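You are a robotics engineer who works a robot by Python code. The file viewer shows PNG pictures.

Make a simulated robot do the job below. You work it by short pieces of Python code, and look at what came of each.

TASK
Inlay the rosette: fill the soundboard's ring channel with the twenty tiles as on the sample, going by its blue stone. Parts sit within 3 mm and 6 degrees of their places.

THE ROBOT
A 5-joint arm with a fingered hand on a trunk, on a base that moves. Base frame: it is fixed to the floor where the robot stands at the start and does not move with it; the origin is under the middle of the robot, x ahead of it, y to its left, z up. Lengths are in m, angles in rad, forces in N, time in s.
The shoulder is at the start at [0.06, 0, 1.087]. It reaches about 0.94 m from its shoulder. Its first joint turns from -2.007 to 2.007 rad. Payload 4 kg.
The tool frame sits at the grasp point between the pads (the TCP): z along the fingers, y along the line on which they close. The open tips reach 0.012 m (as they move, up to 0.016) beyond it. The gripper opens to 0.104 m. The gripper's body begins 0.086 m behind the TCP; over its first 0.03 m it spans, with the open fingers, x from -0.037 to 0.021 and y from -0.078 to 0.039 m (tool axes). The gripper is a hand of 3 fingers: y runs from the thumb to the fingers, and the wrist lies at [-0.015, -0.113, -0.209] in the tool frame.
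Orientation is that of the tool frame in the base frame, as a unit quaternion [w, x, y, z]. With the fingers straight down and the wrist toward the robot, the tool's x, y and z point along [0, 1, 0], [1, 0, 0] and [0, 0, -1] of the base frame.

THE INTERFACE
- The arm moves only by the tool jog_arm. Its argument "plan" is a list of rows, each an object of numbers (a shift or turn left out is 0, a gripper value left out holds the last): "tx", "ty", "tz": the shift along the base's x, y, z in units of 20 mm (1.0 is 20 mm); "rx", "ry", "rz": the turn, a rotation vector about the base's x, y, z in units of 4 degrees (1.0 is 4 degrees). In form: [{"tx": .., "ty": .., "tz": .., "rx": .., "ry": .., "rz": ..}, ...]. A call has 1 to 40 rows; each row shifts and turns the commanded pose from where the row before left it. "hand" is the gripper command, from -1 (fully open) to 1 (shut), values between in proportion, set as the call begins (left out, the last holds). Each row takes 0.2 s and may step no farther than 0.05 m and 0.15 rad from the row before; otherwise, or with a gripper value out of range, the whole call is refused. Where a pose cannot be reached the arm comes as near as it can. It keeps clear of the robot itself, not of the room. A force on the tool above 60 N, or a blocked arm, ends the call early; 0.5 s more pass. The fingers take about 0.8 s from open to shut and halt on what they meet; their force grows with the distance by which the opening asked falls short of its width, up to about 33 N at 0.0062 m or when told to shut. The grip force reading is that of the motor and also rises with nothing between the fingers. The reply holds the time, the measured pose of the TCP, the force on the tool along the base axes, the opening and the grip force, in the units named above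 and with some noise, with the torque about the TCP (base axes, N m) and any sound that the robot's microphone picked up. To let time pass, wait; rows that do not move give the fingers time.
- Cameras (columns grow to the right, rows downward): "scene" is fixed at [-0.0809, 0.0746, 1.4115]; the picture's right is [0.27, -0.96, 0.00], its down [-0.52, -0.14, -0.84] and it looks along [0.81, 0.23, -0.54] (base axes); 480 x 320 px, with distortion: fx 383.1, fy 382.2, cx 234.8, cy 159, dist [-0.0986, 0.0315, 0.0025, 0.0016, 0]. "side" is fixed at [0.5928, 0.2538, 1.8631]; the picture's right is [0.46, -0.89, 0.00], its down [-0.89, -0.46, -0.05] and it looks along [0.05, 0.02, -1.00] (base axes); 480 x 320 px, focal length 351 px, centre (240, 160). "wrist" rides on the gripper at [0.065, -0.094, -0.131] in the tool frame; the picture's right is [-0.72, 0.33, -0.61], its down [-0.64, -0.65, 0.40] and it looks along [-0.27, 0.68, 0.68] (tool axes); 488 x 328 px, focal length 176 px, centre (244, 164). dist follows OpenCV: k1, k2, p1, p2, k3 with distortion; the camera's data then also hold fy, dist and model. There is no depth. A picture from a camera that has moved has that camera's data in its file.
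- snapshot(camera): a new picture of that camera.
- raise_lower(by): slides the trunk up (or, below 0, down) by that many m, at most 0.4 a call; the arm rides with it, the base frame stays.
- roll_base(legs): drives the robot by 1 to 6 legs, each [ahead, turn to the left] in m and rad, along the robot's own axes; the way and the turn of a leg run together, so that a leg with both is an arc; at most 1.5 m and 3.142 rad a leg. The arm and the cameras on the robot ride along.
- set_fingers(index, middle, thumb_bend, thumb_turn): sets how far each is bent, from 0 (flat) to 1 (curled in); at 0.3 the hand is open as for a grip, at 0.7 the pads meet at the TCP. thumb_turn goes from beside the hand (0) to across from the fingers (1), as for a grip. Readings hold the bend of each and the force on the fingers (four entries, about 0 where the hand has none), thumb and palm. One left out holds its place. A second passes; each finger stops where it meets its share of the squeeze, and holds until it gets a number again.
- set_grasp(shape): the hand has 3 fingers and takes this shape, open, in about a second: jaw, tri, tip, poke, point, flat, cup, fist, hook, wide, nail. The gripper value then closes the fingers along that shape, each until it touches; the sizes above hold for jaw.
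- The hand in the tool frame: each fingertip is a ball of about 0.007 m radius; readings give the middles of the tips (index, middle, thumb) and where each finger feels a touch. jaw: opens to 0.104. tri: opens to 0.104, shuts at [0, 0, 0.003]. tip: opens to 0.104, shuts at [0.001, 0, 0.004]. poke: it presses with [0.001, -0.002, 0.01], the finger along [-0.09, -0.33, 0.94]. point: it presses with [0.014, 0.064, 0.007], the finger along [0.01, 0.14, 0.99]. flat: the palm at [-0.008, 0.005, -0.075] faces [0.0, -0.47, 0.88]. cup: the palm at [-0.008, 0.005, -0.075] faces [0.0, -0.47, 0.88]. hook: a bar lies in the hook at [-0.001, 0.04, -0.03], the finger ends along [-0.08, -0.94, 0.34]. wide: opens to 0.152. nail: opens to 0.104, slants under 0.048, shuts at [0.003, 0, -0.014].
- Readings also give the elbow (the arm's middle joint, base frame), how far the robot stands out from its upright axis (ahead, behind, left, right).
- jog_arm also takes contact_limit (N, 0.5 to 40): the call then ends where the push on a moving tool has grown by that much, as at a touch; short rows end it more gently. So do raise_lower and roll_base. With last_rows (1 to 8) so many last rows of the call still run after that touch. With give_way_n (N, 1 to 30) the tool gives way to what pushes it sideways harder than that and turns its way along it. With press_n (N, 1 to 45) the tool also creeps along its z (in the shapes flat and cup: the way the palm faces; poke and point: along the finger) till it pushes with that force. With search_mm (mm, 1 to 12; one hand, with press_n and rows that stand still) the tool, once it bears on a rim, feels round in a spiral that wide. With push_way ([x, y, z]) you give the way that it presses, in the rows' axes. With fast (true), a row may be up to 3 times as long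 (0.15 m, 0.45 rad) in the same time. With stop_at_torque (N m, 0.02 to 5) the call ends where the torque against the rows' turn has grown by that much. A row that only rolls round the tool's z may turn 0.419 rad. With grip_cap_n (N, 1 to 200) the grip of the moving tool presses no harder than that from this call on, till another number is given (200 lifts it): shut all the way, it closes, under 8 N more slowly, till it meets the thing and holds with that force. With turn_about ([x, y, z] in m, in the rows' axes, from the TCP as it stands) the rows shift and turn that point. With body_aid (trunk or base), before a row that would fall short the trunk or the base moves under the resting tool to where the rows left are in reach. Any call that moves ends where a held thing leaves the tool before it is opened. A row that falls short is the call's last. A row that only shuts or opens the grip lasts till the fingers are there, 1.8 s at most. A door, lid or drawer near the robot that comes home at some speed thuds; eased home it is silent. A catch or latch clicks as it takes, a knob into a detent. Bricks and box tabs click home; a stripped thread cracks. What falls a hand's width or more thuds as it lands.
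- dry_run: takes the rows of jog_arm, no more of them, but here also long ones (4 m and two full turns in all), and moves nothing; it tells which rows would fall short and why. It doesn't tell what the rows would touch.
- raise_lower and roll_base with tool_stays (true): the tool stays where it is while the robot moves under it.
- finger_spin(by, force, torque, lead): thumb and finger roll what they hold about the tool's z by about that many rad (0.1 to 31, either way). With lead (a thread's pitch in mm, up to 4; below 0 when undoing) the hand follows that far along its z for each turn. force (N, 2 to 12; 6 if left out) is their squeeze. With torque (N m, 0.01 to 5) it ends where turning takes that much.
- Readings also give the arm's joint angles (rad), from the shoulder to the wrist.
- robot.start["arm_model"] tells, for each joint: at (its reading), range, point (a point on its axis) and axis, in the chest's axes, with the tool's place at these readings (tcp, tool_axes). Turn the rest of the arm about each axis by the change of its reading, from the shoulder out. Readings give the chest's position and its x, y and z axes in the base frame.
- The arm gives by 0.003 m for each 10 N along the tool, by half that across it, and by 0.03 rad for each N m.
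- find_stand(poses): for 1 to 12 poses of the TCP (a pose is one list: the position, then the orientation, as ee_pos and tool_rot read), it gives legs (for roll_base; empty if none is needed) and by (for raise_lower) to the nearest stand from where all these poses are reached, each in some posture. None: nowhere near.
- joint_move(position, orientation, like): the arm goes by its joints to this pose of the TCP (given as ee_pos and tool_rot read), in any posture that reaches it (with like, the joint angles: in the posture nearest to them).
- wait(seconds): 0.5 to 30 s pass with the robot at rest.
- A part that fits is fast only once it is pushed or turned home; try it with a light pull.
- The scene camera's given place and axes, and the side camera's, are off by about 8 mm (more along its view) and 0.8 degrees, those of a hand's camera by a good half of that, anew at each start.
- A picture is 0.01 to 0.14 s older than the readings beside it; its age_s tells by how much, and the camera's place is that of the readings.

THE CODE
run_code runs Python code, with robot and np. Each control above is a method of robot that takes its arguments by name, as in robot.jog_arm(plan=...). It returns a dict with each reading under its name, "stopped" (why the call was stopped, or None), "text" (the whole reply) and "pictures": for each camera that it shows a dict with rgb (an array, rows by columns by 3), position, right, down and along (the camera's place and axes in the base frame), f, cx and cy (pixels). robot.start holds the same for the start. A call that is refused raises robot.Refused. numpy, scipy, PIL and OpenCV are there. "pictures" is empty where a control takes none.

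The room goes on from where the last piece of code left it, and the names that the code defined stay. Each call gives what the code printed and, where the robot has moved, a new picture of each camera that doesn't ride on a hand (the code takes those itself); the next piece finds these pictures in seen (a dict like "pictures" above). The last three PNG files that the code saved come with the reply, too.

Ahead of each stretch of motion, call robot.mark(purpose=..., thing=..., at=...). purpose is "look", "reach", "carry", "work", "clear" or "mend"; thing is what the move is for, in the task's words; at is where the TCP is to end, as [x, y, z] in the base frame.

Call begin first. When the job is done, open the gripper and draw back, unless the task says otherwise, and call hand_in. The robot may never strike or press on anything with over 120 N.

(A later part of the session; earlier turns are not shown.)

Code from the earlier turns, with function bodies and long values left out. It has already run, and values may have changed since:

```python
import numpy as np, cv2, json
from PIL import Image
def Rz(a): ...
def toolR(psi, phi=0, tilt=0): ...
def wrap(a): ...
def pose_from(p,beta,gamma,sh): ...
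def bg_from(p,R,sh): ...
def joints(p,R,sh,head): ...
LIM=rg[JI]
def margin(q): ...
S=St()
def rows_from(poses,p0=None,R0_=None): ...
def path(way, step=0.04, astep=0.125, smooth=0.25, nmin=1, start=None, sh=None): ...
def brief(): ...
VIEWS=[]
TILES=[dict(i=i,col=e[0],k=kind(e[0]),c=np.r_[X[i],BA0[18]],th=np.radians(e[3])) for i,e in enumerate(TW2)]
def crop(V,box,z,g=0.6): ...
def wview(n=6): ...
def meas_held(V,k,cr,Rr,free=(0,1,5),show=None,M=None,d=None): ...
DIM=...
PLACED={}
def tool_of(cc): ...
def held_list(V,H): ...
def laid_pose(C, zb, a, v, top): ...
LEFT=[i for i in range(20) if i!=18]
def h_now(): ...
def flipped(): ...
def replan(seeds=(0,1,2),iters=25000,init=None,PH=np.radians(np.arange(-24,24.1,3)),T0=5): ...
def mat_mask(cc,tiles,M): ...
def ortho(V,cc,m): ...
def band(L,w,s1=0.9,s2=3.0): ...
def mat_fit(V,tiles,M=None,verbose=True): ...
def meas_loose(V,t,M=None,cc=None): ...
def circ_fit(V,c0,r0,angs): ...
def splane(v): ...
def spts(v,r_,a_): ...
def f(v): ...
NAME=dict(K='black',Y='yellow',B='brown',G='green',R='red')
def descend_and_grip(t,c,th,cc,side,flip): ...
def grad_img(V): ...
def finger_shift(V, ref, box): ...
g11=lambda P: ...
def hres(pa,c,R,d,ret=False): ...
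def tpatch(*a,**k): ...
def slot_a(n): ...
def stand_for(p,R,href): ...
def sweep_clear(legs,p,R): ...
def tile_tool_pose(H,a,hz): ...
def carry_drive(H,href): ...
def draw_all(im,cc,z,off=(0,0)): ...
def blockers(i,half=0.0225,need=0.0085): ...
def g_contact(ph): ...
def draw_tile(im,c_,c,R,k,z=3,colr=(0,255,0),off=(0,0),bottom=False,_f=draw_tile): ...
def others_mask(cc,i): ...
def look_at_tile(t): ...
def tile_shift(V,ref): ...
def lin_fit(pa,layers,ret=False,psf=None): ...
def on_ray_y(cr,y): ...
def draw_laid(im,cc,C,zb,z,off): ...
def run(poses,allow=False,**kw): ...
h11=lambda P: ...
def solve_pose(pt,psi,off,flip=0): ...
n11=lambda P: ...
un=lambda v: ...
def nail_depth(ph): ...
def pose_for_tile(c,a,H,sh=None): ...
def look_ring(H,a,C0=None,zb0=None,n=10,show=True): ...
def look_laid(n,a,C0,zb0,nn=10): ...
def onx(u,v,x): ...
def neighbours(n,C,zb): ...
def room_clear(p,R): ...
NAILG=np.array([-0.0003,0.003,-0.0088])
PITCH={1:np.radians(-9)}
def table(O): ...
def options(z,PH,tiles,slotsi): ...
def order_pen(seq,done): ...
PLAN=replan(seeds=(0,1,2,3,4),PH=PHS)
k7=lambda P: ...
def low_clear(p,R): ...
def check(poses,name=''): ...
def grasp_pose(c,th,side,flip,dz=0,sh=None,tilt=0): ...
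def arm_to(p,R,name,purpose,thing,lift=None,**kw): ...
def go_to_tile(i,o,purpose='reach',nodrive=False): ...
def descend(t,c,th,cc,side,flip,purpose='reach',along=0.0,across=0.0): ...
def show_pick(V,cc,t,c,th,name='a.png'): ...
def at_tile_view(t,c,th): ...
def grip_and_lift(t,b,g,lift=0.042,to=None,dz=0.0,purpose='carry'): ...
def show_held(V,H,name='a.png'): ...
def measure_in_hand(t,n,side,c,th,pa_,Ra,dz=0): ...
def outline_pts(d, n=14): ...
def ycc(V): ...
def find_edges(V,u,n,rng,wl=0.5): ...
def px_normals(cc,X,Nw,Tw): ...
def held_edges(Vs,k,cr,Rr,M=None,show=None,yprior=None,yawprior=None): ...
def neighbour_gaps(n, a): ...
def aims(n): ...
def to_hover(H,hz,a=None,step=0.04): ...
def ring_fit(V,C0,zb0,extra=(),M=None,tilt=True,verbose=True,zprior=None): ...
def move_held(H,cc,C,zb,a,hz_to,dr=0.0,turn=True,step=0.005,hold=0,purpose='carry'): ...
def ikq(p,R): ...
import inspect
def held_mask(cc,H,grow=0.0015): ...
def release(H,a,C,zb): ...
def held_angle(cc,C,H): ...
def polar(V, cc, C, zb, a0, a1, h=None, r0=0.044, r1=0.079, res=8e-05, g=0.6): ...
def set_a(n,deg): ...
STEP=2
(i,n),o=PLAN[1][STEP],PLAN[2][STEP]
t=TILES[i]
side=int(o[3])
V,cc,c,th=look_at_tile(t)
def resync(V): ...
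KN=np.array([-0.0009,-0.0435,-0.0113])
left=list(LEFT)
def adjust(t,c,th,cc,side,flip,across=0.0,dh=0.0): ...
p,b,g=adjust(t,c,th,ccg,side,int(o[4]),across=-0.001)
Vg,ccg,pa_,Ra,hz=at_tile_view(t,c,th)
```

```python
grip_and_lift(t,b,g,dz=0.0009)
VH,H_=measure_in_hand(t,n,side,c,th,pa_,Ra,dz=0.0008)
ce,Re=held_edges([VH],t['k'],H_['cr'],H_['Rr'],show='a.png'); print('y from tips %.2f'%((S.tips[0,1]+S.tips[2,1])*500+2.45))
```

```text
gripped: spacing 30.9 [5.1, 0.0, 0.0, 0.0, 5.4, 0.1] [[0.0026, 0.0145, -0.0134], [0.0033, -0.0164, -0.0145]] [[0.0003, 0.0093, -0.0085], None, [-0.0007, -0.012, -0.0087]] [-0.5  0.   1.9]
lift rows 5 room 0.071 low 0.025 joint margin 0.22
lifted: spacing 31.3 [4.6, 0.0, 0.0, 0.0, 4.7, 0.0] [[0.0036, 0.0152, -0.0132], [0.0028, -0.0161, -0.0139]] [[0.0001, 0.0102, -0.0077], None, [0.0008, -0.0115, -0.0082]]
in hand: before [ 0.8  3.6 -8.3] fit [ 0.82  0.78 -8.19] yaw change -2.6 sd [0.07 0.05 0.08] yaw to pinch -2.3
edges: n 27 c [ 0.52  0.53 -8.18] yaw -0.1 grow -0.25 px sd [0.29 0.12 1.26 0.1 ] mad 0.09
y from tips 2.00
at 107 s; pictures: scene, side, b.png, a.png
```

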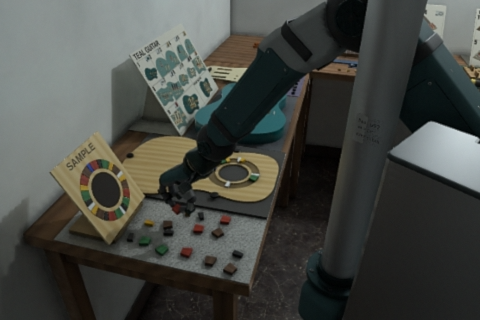

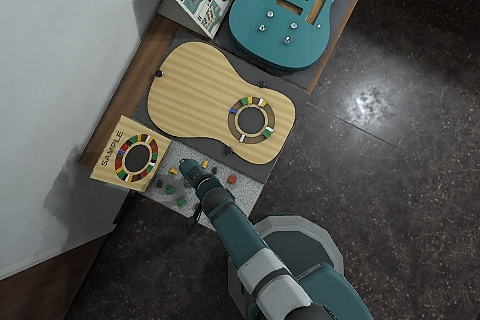

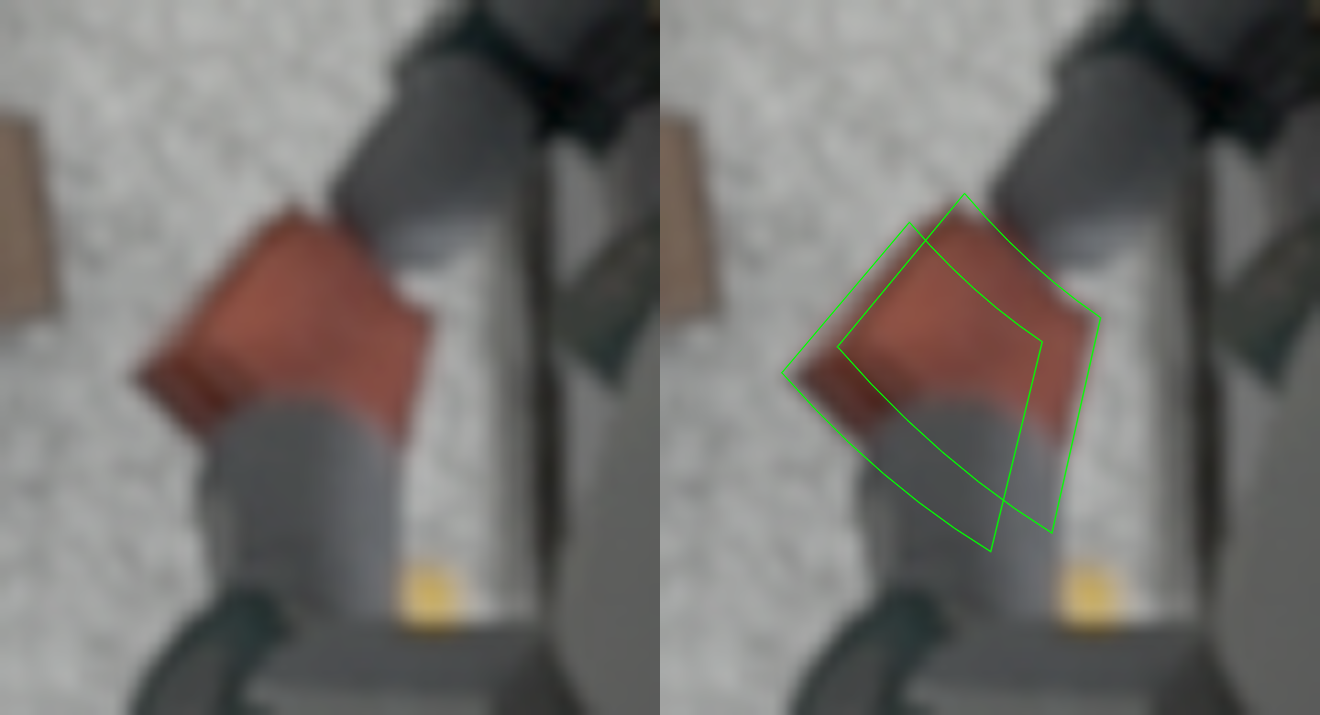

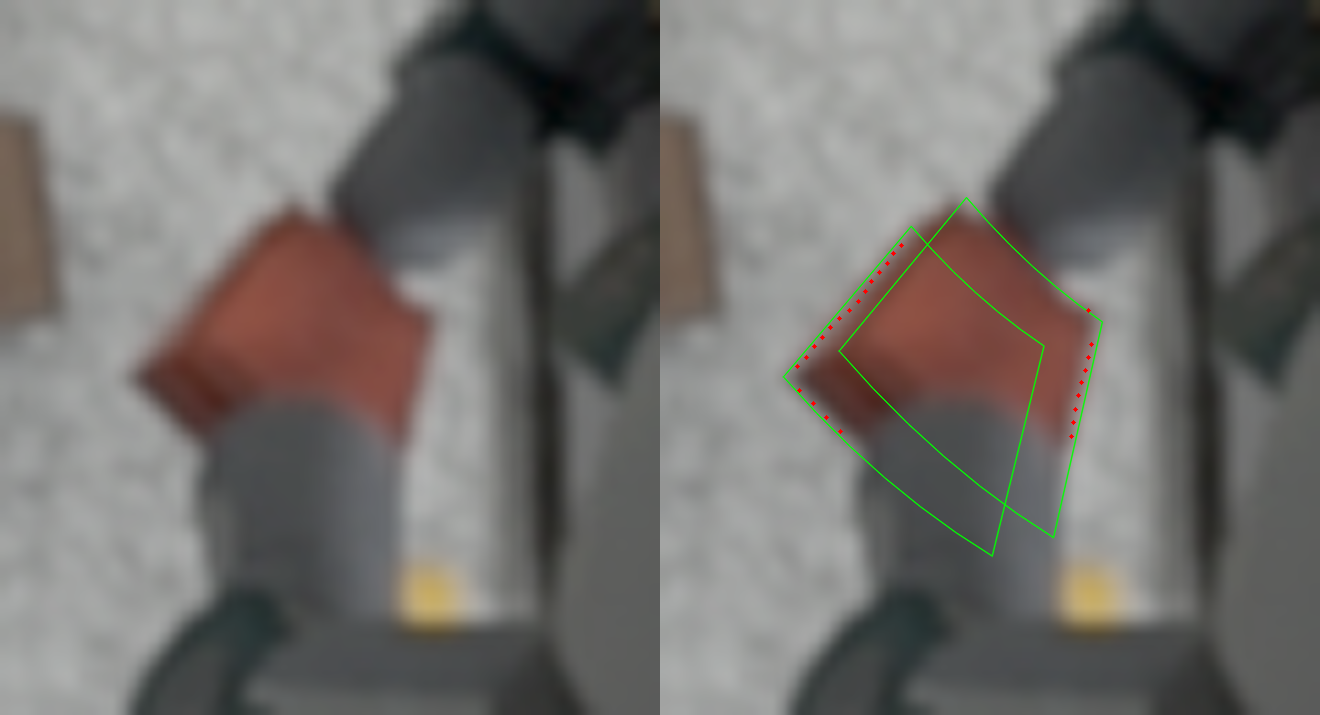

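```python
H_['cr']=(H_['cr']+ce)/2
a1,af=aims(n); print(np.degrees([a1,af])); resync(VH)
carry_drive(H_,np.degrees(o[1])); VH2=wview(6)
to_hover(H_,0.011,a1); V,cc,C,zb,e=look_ring(H_,a1)
```

```text
[-124.9089 -123.516 ]
legs [[0.142, 0.269]] end [ 0.4043 -0.2109] -16.1 clear 0.063 margin 0.57 cost 0.1
h -16.26274255887968 hand clearance 0.08909208654693034
drove: off by mm [-0.6  2.9] deg -0.33 stopped None
[4.6, 0.0, 0.0, 0.0, 4.6, 0.0] [[0.0036, 0.0152, -0.0132], [-0.009, -0.0031, -0.0558], [0.0028, -0.0161, -0.0139]]
tile roll -0.7 deg
carry rows 7 room 0.102 low 0.043 joint margin 0.26
[5.3, 0.0, 0.0, 0.1, 5.5, 0.1] [[0.0036, 0.0152, -0.0132], [0.0006, -0.017, -0.0147]] [[-0.0011, 0.01, -0.0078], None, [-0.0013, -0.0103, -0.0077]]
ring [757.72 298.55 818.4    0.06  -0.13] n 308 mad 0.091 sd [0.18 0.23 0.39 0.12 0.14]
tile off: radial 4.11 tang -3.28 mm, yaw 0.1 deg, bottom over board 13.13 mm, tilt [ 0.2 -0.8]
at 111 s; pictures: scene, side, a.png
```

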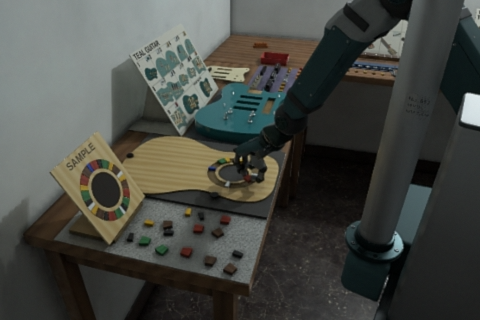

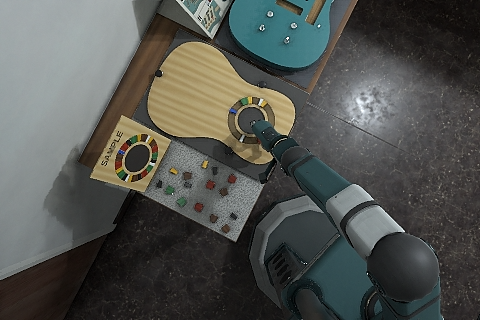

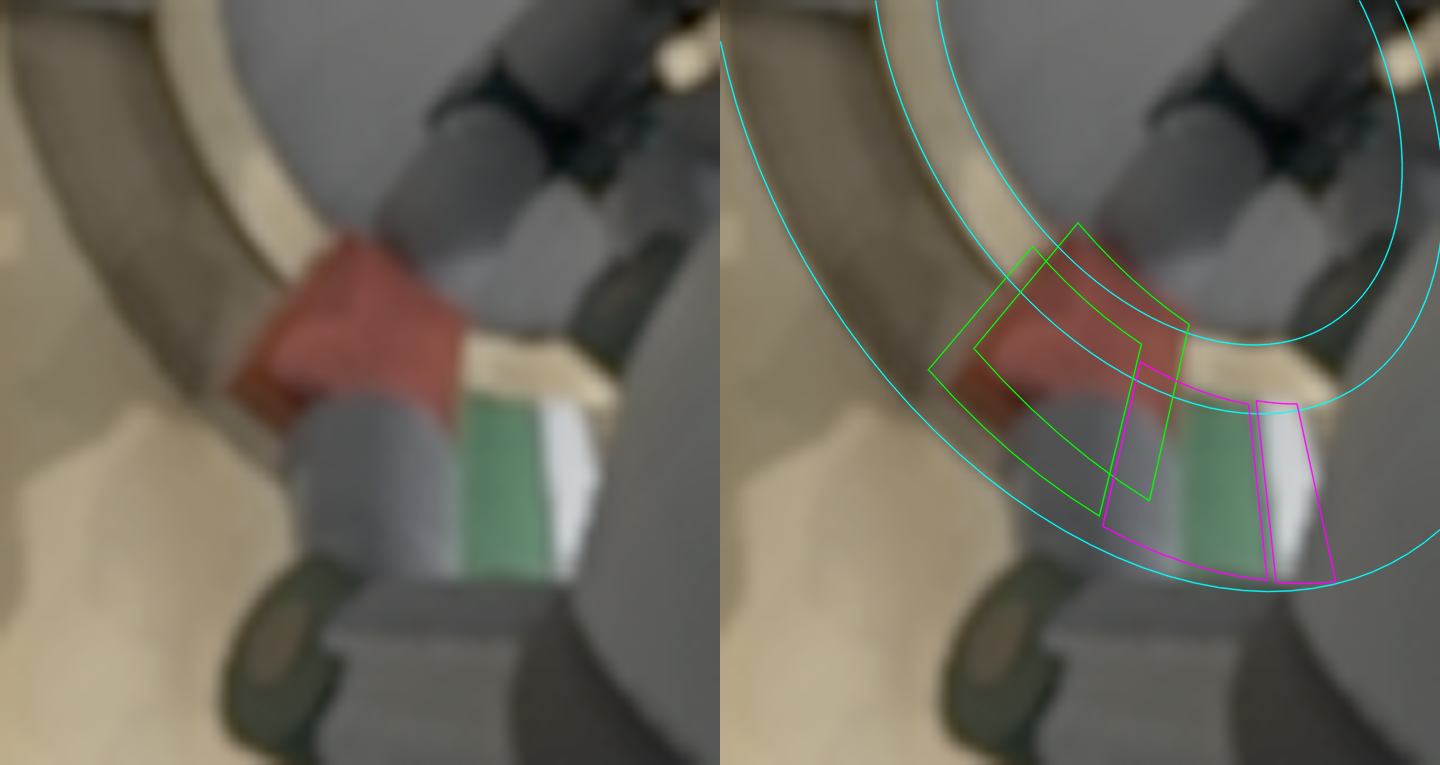

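```python
o2=meas_held(V,t['k'],H_['cr'],H_['Rr']); print(o2[0]*1e3,np.degrees(o2[2][2]/10),o2[3])
ce,Re=held_edges([V],t['k'],o2[0],o2[1],show='b.png')
bx=(215,160,290,235); Image.fromarray(np.hstack([crop(Vv,bx,6) for Vv in(VH,VH2,V)])).save('a.png')
```

```text
[-0.3835  1.8059 -8.2503] 7.813851347546915 [0.2841 0.131  0.2023]
edges: n 27 c [-0.61  0.9  -8.21] yaw -2.0 grow -0.07 px sd [0.44 0.15 1.88 0.12] mad 0.09
at 111 s; pictures: b.png, a.png
```

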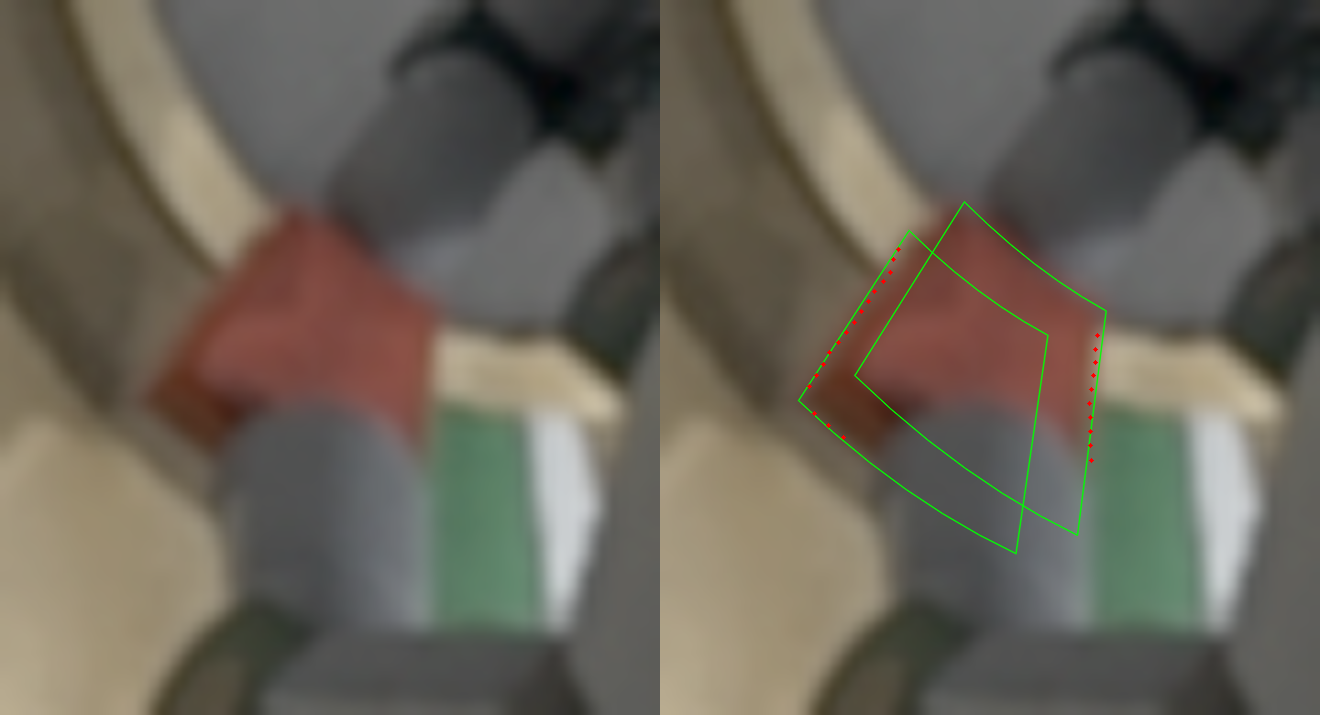

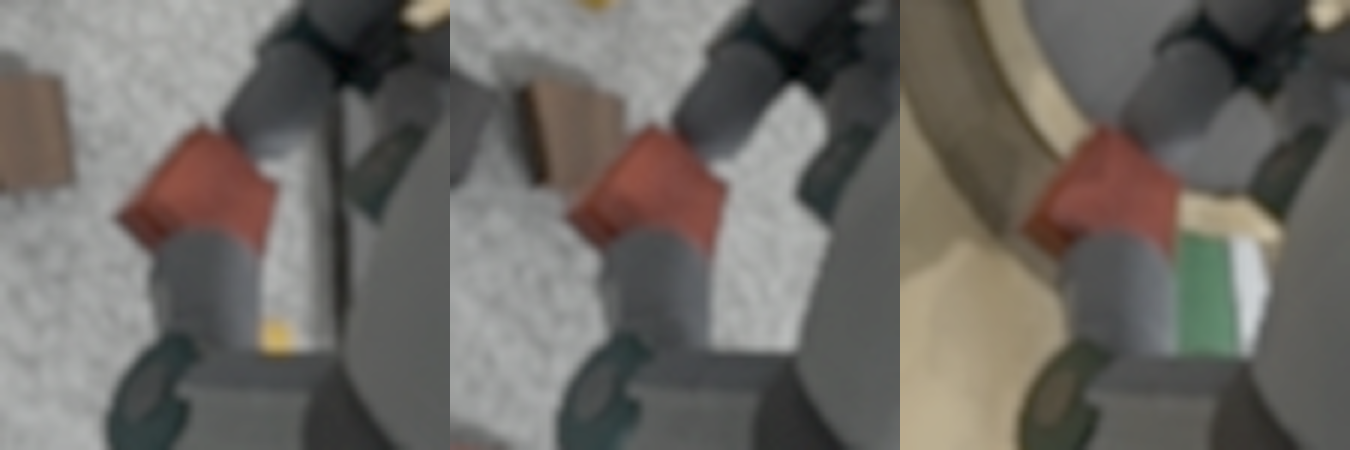

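```python
H_['cr'],H_['Rr']=ce,Re
move_held(H_,cc,C,zb,a1,0.0015); V,cc,C,zb,e=look_ring(H_,af,C,zb)
ce,Re=held_edges([V],t['k'],H_['cr'],H_['Rr'],show='b.png')
```

```text
tile off: radial 3.81 tang -2.00 mm, yaw 5.9 deg, bottom over board 13.11 mm, tilt [ 0.1 -0.8]
moved 4 rows; F [-0.6  0.7  1.6] [6.5, 0.0, 0.0, 0.0, 6.1, 0.1] [[0.0034, 0.0152, -0.0141], [0.0006, -0.017, -0.0147]] [[-0.0017, 0.0101, -0.0083], None, [-0.0005, -0.0107, -0.008]]
ring [756.04 299.37 818.33   0.1   -0.1 ] n 319 mad 0.111 sd [0.2  0.25 0.4  0.12 0.12]
tile off: radial -0.30 tang 0.45 mm, yaw -1.3 deg, bottom over board 0.31 mm, tilt [-0.2 -4.4]
edges: n 26 c [-0.23 -0.3  -8.15] yaw -2.6 grow 0.77 px sd [0.57 0.16 2.24 0.14] mad 0.07
at 112 s; pictures: scene, side, a.png, b.png
```

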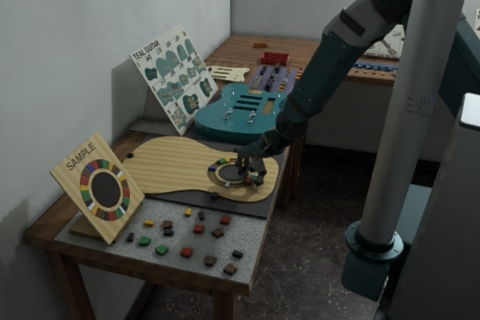

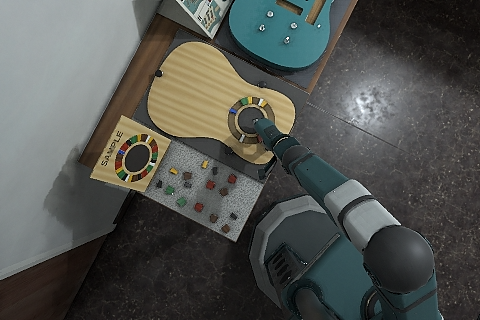

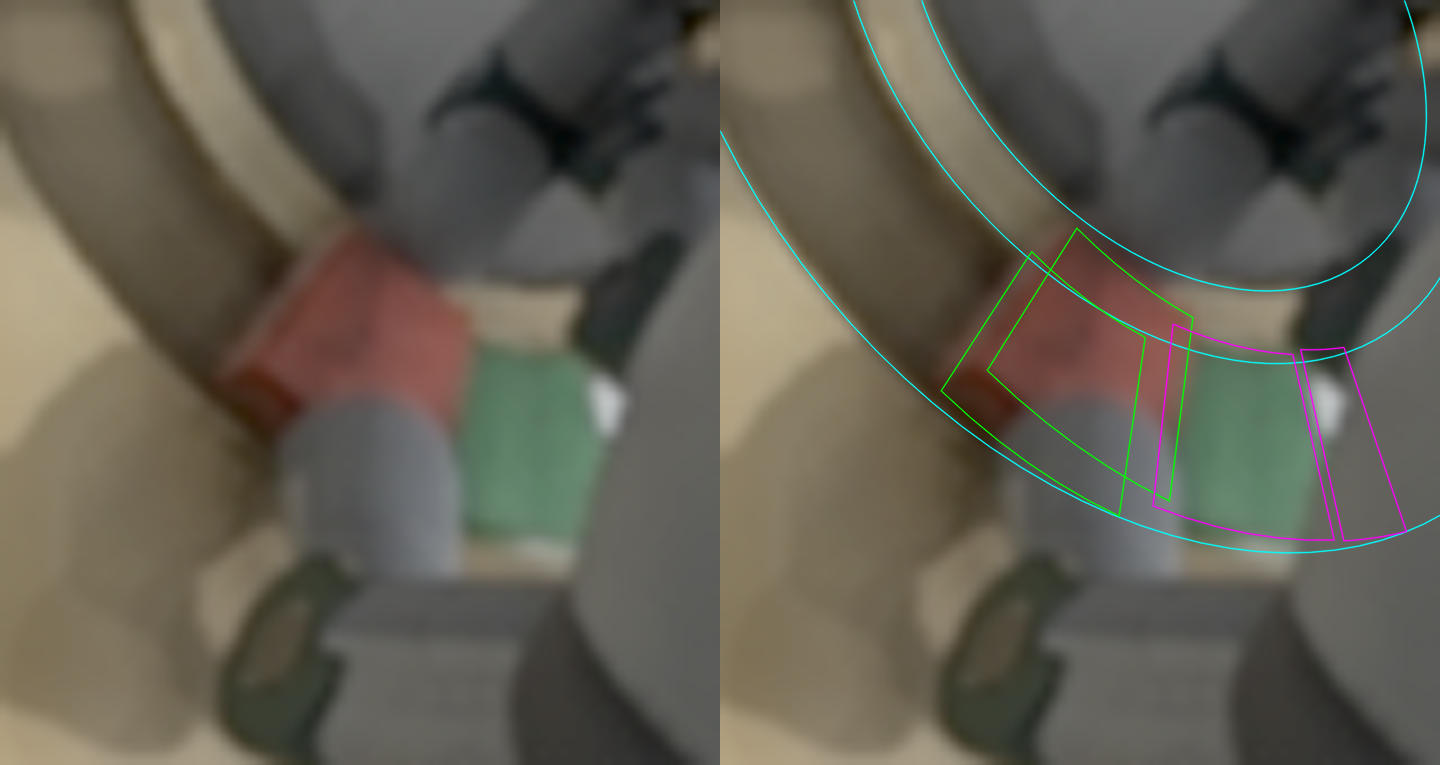

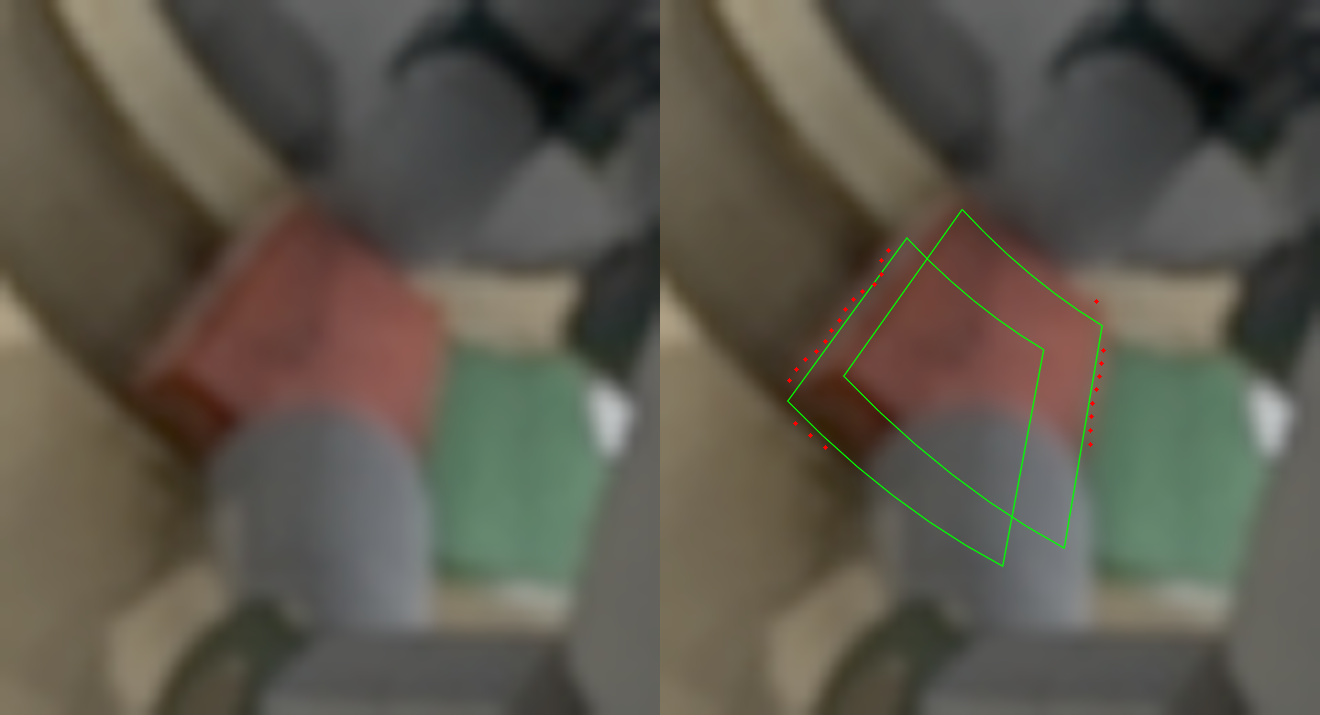

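```python
move_held(H_,cc,C,zb,af,-0.002,turn=False); V,cc,C,zb,e=look_ring(H_,af,C,zb)
```

```text
tile off: radial -0.30 tang 0.45 mm, yaw -1.3 deg, bottom over board 0.31 mm, tilt [-0.2 -4.4]
moved 3 rows; F [-1.7  1.   1.2] [6.5, 0.0, 0.1, 0.0, 6.4, 0.1] [[0.0034, 0.0152, -0.0141], [0.0006, -0.017, -0.0147]] [[-0.0012, 0.0093, -0.0076], None, [-0.0015, -0.0114, -0.0084]]
ring [757.07 299.78 817.72   0.04  -0.12] n 318 mad 0.117 sd [0.19 0.24 0.37 0.11 0.13]
tile off: radial 0.43 tang 0.79 mm, yaw -1.3 deg, bottom over board -2.03 mm, tilt [-0.2 -4.3]
at 113 s; pictures: scene, side, a.png
```

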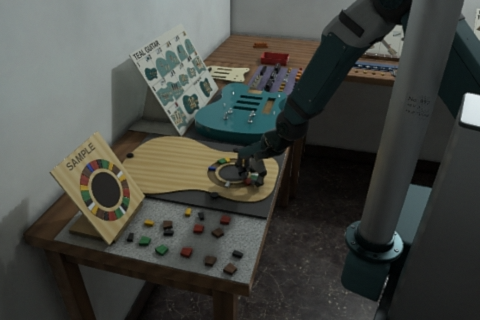

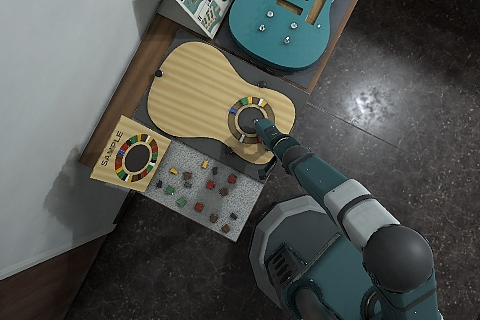

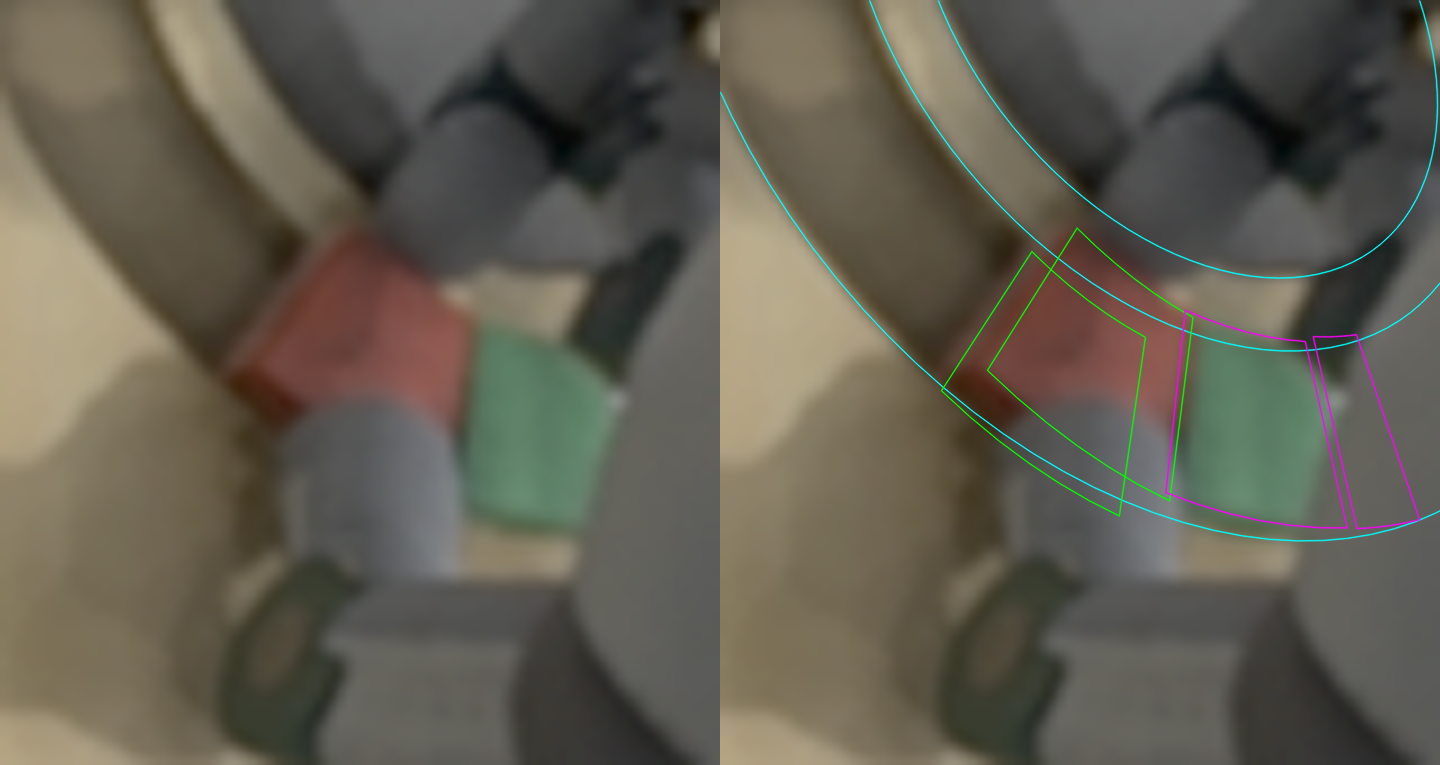

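```python
V,cc,C,zb=release(H_,held_angle(cc,C,H_),C,zb); print(np.degrees(PLACED[11]['a']))
im,raw,A,Rr=polar(V,cc,C,zb,-82,-165); Image.fromarray(im).save('b.png')
```

```text
opened [0.  0.9 0. ] [0.1, 0.0, 0.0, 0.1, 0.0, 0.0]
ring [757.14 298.61 818.83   0.06  -0.13] n 314 mad 0.123 sd [0.21 0.28 0.43 0.13 0.14]
-122.79032378585455
at 114 s; pictures: scene, side, a.png, b.png
```

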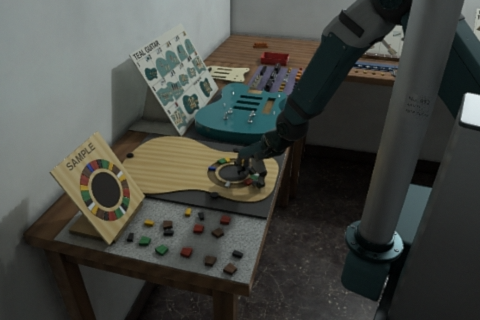

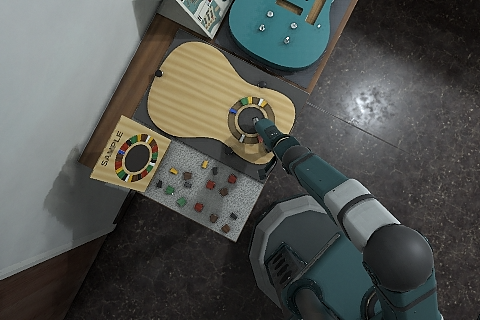

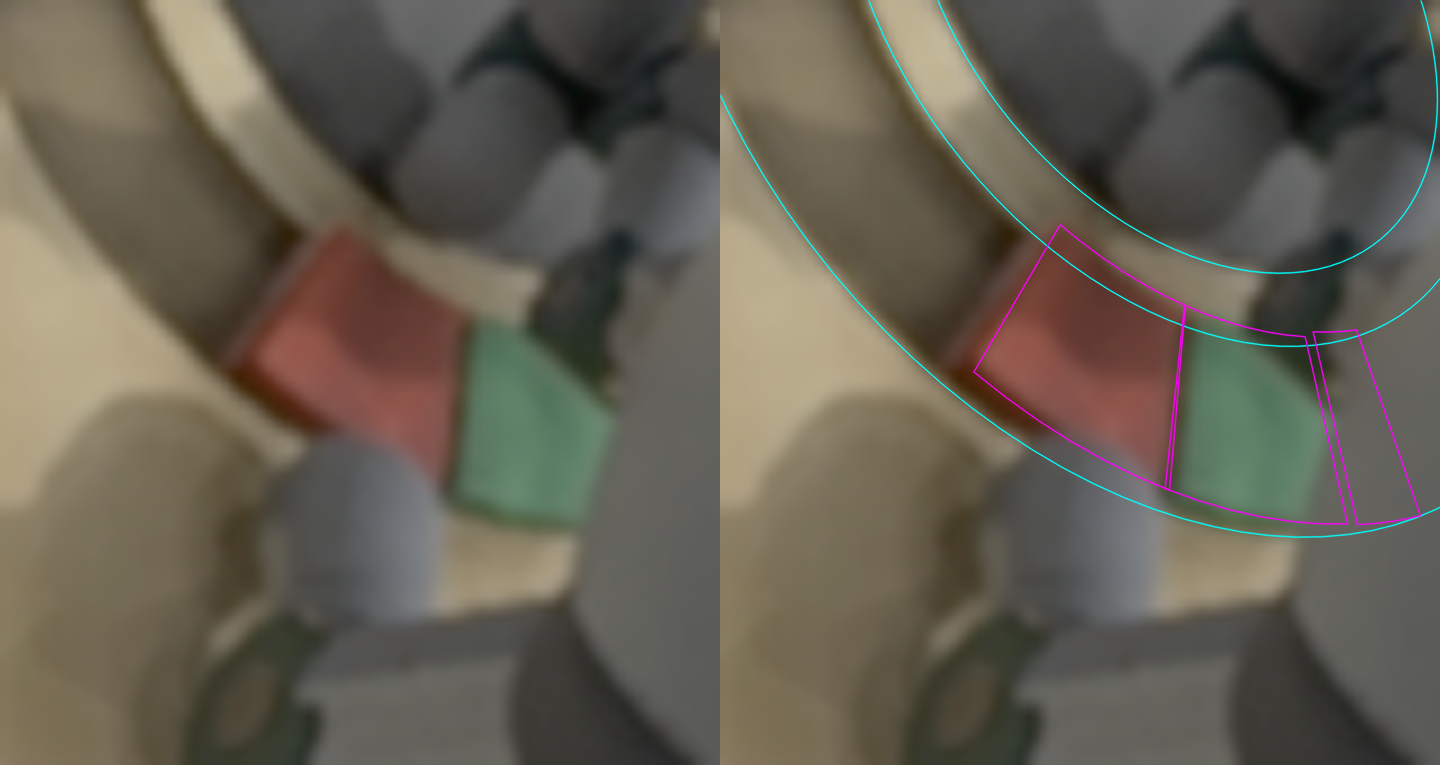

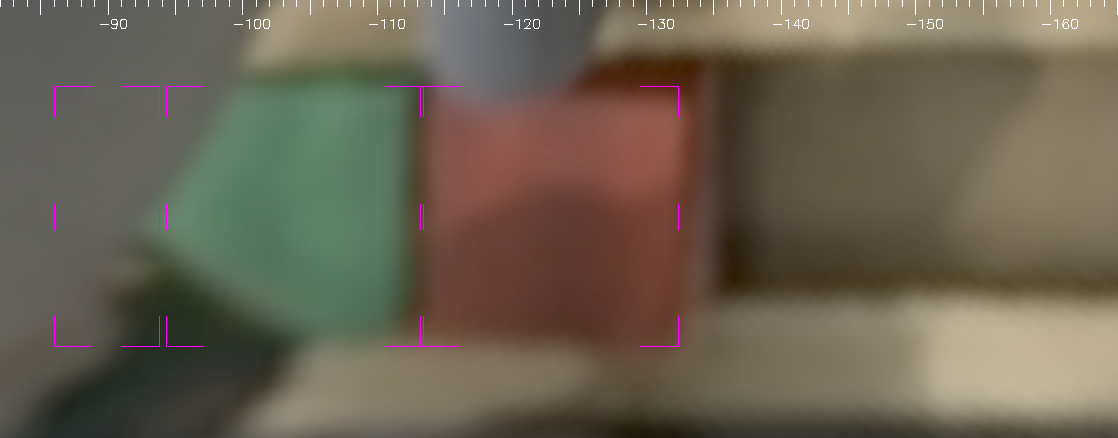

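```python
set_a(10,-103.5); set_a(11,-123.0)
def next_tile(**kw):
    global STEP,i,n,o,t,side,V,cc,c,th
    STEP+=1; (i,n),o=PLAN[1][STEP],PLAN[2][STEP]; t=TILES[i]; side=int(o[3]); print('tile',i,t['col'],'slot',n,np.degrees(o[:3]).round(),o[3:],'h now %.1f'%np.degrees(h_now()))
    resync(VIEWS[-1]); go_to_tile(i,o,**kw)
    V,cc,c,th=look_at_tile(t); show_pick(V,cc,t,c,th); print('h %.1f'%np.degrees(h_now()))
next_tile()
```

```text
tile 16 B slot 6 [-17. -88.  21.] [0. 0. 0. 0. 0.] h now -16.5
lean 22.1, no drive
reach rows 10 room 0.142 low 0.043 joint margin 0.09
mat: shift [-1.36 -2.45  2.95] turn [-0.11 -0.03 -0.07] ncc 0.64 n 16816
tile moved [0.2 0.8 0. ] 4.6 arm off [26.6 -0.3 15.8]
h -16.4
at 116 s; pictures: scene, side, a.png
```

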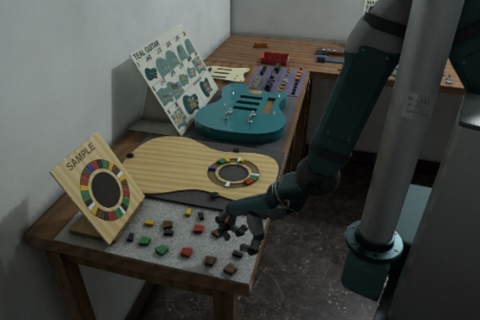

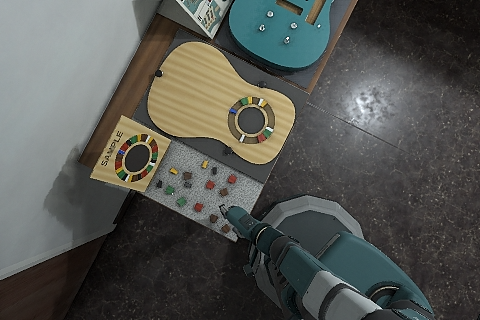

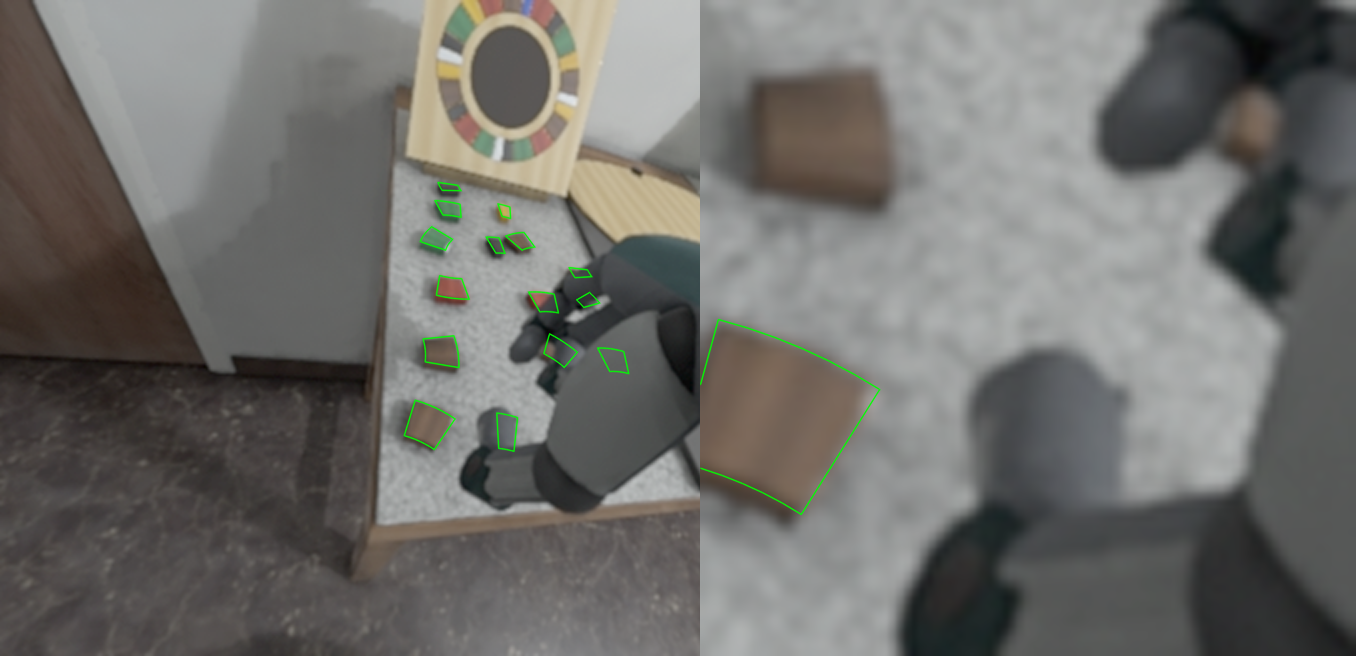

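```python
print(S.r['text']); brief(); print(joints(S.cp,S.cR,S.sh,S.head),S.q); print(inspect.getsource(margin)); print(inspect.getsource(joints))
```

```text
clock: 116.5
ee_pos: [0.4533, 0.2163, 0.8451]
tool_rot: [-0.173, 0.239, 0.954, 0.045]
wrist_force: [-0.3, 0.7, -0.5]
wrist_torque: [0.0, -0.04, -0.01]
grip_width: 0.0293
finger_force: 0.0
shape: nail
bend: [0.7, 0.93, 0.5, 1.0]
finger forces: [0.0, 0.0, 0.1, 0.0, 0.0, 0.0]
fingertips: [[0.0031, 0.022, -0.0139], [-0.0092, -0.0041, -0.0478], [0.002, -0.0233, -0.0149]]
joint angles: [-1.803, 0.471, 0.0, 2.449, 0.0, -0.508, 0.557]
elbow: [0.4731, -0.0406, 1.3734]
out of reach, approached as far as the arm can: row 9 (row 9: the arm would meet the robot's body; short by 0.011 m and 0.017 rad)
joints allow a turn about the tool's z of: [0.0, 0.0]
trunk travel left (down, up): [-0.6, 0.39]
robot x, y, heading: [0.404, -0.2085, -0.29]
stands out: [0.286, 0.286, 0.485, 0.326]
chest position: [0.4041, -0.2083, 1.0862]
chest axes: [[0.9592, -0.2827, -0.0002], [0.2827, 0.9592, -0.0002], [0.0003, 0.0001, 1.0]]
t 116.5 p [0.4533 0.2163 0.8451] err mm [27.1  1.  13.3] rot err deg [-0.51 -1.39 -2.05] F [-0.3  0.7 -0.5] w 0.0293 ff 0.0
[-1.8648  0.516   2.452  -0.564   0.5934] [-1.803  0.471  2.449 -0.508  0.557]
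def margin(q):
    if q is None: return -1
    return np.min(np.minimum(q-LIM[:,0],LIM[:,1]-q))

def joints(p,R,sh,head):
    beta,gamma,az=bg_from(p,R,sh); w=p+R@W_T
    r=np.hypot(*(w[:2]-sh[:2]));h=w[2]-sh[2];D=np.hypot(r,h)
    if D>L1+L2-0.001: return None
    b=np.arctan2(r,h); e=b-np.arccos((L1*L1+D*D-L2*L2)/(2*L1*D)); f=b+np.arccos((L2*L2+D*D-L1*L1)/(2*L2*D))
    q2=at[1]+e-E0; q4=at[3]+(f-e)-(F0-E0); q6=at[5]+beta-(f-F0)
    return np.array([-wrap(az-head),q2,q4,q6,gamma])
at 116 s; pictures: none, as the robot has not moved
```

```python
S.cp=S.p.copy(); S.cR=S.R.copy(); resync(V)
b0,g0,_=bg_from(S.cp,S.cR,S.sh); 
def dry(poses):
    r=robot.dry_run(plan=rows_from(poses)); return r
p,R,b,g,ph=grasp_pose(t['c'],t['th'],side,0,dz=0.0); print(joints(p,R,S.sh,S.head))
r=dry([(p+[0,0,0.02],R),(p,R)]); print({k:v for k,v in r.items() if k!='pictures'})
print(LIM)
```

```text
[-1.8646  0.6238  2.4269 -0.6468  0.5935]
{'stopped': None, 'text': "would fall short: row 1, 2 (row 1: the arm would meet the robot's body; short by 0.037 m and 0.052 rad; the last pose is in reach with the trunk moved by 0.1 m; with body_aid the robot looks for a place from which the rows are in reach)\nfingertips at the last pose, as now bent (base frame): [[0.435, 0.233, 0.814], [0.444, 0.2, 0.84], [0.415, 0.192, 0.815]]", 'would fall short': "row 1, 2 (row 1: the arm would meet the robot's body; short by 0.037 m and 0.052 rad; the last pose is in reach with the trunk moved by 0.1 m; with body_aid the robot looks for a place from which the rows are in reach)", 'fingertips at the last pose, as now bent (base frame)': [[0.435, 0.233, 0.814], [0.444, 0.2, 0.84], [0.415, 0.192, 0.815]]}
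[[-1.9548  1.9548]
 [-0.3142  2.7053]
 [ 0.0349  2.5656]
 [-2.0071  2.0071]
 [-3.002   3.002 ]]
at 116 s; pictures: scene, side
```

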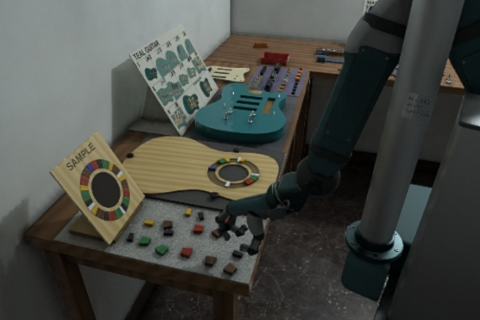

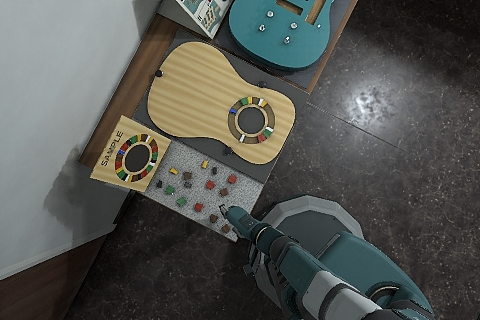

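```python
def free(p,R):
    w=robot.dry_run(plan=rows_from([(p,R)])).get('would fall short'); return (not w) or 'none' in str(w)[:8].lower(), w
print(free(S.cp+[0,0,.01],S.cR))
b_,g_=bg_from(p,R,S.sh)[:2]
for rad in(0.42,0.45,0.48,0.52,0.56,0.62,0.7):
    row=''
    for q1 in np.arange(1.6,1.96,0.04):
        az=S.head+q1; pp=np.r_[S.sh[:2]+rad*np.array([np.cos(az),np.sin(az)]),p[2]]; RR,_=pose_from(pp,b_,0.0,S.sh); q=joints(pp,RR,S.sh,S.head)
        ok,w=free(pp,RR); row+=' ok' if ok else (' BD' if 'body' in w.split(';')[0] else ' xx')
    print(rad,row,q.round(2))
```

```text
(False, "row 1 (row 1: the arm would meet the robot's body; short by 0.007 m and 0.0 rad; the last pose is in reach with the trunk moved by -0.05 m; with body_aid the robot looks for a place from which the rows are in reach)")
0.42  ok ok ok ok ok ok BD BD BD [-1.88  0.58  2.47 -0.64  0.  ]
0.45  ok ok ok ok ok ok BD BD BD [-1.89  0.61  2.38 -0.58  0.  ]
0.48  ok ok ok ok ok ok BD BD BD [-1.89  0.64  2.28 -0.51  0.  ]
0.52  ok ok ok ok ok ok BD BD BD [-1.89  0.68  2.15 -0.43  0.  ]
0.56  ok ok ok ok ok ok BD BD BD [-1.89  0.74  2.01 -0.34  0.  ]
0.62  ok ok ok ok ok ok BD BD BD [-1.9   0.83  1.78 -0.21  0.  ]
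0.7  ok ok ok ok ok ok BD BD BD [-1.9   0.99  1.42 -0.01  0.  ]
at 116 s; pictures: scene, side
```

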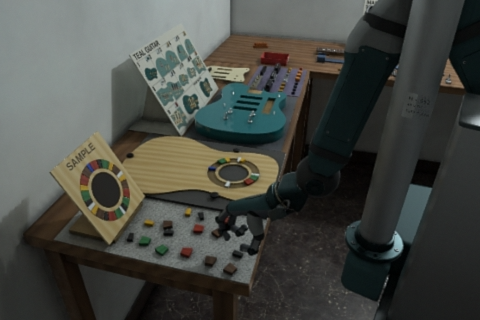

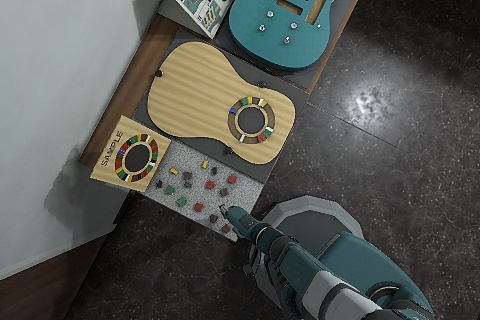

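```python
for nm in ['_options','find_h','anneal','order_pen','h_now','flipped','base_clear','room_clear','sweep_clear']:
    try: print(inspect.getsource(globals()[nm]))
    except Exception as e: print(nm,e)
```

```text
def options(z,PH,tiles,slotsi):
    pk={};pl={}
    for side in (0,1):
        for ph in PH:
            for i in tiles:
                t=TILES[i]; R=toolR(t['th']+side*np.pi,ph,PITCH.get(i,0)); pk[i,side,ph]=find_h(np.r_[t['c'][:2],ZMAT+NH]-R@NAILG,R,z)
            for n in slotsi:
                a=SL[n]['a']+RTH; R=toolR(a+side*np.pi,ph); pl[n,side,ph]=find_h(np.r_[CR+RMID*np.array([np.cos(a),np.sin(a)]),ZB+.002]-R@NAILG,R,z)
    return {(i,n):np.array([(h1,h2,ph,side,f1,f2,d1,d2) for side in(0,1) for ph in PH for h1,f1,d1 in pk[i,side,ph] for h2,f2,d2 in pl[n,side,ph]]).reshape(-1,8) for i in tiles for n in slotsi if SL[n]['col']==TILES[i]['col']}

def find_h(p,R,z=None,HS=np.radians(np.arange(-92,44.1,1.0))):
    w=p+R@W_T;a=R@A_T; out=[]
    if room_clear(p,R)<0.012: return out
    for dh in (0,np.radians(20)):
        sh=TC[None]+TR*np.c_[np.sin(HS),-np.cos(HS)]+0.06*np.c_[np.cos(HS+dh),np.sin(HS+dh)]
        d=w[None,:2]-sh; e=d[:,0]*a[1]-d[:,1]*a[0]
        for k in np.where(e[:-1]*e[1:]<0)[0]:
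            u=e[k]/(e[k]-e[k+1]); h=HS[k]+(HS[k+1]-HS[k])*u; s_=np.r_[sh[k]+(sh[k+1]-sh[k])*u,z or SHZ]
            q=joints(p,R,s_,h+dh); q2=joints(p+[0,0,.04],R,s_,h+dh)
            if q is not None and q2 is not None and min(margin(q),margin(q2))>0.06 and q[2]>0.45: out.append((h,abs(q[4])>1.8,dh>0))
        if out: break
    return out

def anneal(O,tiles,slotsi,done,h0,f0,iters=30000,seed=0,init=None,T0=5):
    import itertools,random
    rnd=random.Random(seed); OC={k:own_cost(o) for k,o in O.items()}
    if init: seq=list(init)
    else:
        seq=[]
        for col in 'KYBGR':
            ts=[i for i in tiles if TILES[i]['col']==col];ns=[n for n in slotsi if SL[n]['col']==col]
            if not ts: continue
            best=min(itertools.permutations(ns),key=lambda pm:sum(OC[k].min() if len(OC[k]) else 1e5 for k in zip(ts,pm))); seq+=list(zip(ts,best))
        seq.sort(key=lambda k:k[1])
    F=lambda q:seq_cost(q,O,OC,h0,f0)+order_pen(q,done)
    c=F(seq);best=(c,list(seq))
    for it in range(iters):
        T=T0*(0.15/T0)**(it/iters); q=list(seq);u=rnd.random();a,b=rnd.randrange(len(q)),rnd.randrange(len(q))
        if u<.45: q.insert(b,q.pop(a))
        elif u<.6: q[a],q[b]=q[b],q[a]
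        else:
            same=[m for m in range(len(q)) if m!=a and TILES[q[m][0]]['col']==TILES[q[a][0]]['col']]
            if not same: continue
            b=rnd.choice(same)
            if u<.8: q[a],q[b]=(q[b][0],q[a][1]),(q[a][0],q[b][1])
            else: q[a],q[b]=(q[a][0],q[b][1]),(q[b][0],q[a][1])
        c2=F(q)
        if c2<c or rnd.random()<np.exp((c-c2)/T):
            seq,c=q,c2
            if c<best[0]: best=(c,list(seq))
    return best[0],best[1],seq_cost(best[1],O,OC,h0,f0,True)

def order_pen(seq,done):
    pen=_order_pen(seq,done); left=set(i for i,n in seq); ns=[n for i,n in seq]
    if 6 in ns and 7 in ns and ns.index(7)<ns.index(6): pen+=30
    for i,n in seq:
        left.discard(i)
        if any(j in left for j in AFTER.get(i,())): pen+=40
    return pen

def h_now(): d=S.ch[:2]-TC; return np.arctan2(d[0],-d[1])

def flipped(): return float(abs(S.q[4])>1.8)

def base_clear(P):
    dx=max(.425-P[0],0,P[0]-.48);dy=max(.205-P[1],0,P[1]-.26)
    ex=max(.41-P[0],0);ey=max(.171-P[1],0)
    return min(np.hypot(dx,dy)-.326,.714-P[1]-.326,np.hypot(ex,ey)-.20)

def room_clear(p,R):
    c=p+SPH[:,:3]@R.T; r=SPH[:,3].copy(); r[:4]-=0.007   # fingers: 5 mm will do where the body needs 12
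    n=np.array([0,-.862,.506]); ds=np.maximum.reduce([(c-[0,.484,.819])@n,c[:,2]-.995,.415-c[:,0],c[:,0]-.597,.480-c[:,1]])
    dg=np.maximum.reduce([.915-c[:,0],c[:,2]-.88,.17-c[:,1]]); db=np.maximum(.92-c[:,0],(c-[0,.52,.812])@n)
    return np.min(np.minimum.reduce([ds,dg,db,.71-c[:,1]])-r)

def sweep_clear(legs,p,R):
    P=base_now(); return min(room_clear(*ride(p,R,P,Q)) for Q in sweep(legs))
at 116 s; pictures: none, as the robot has not moved
```

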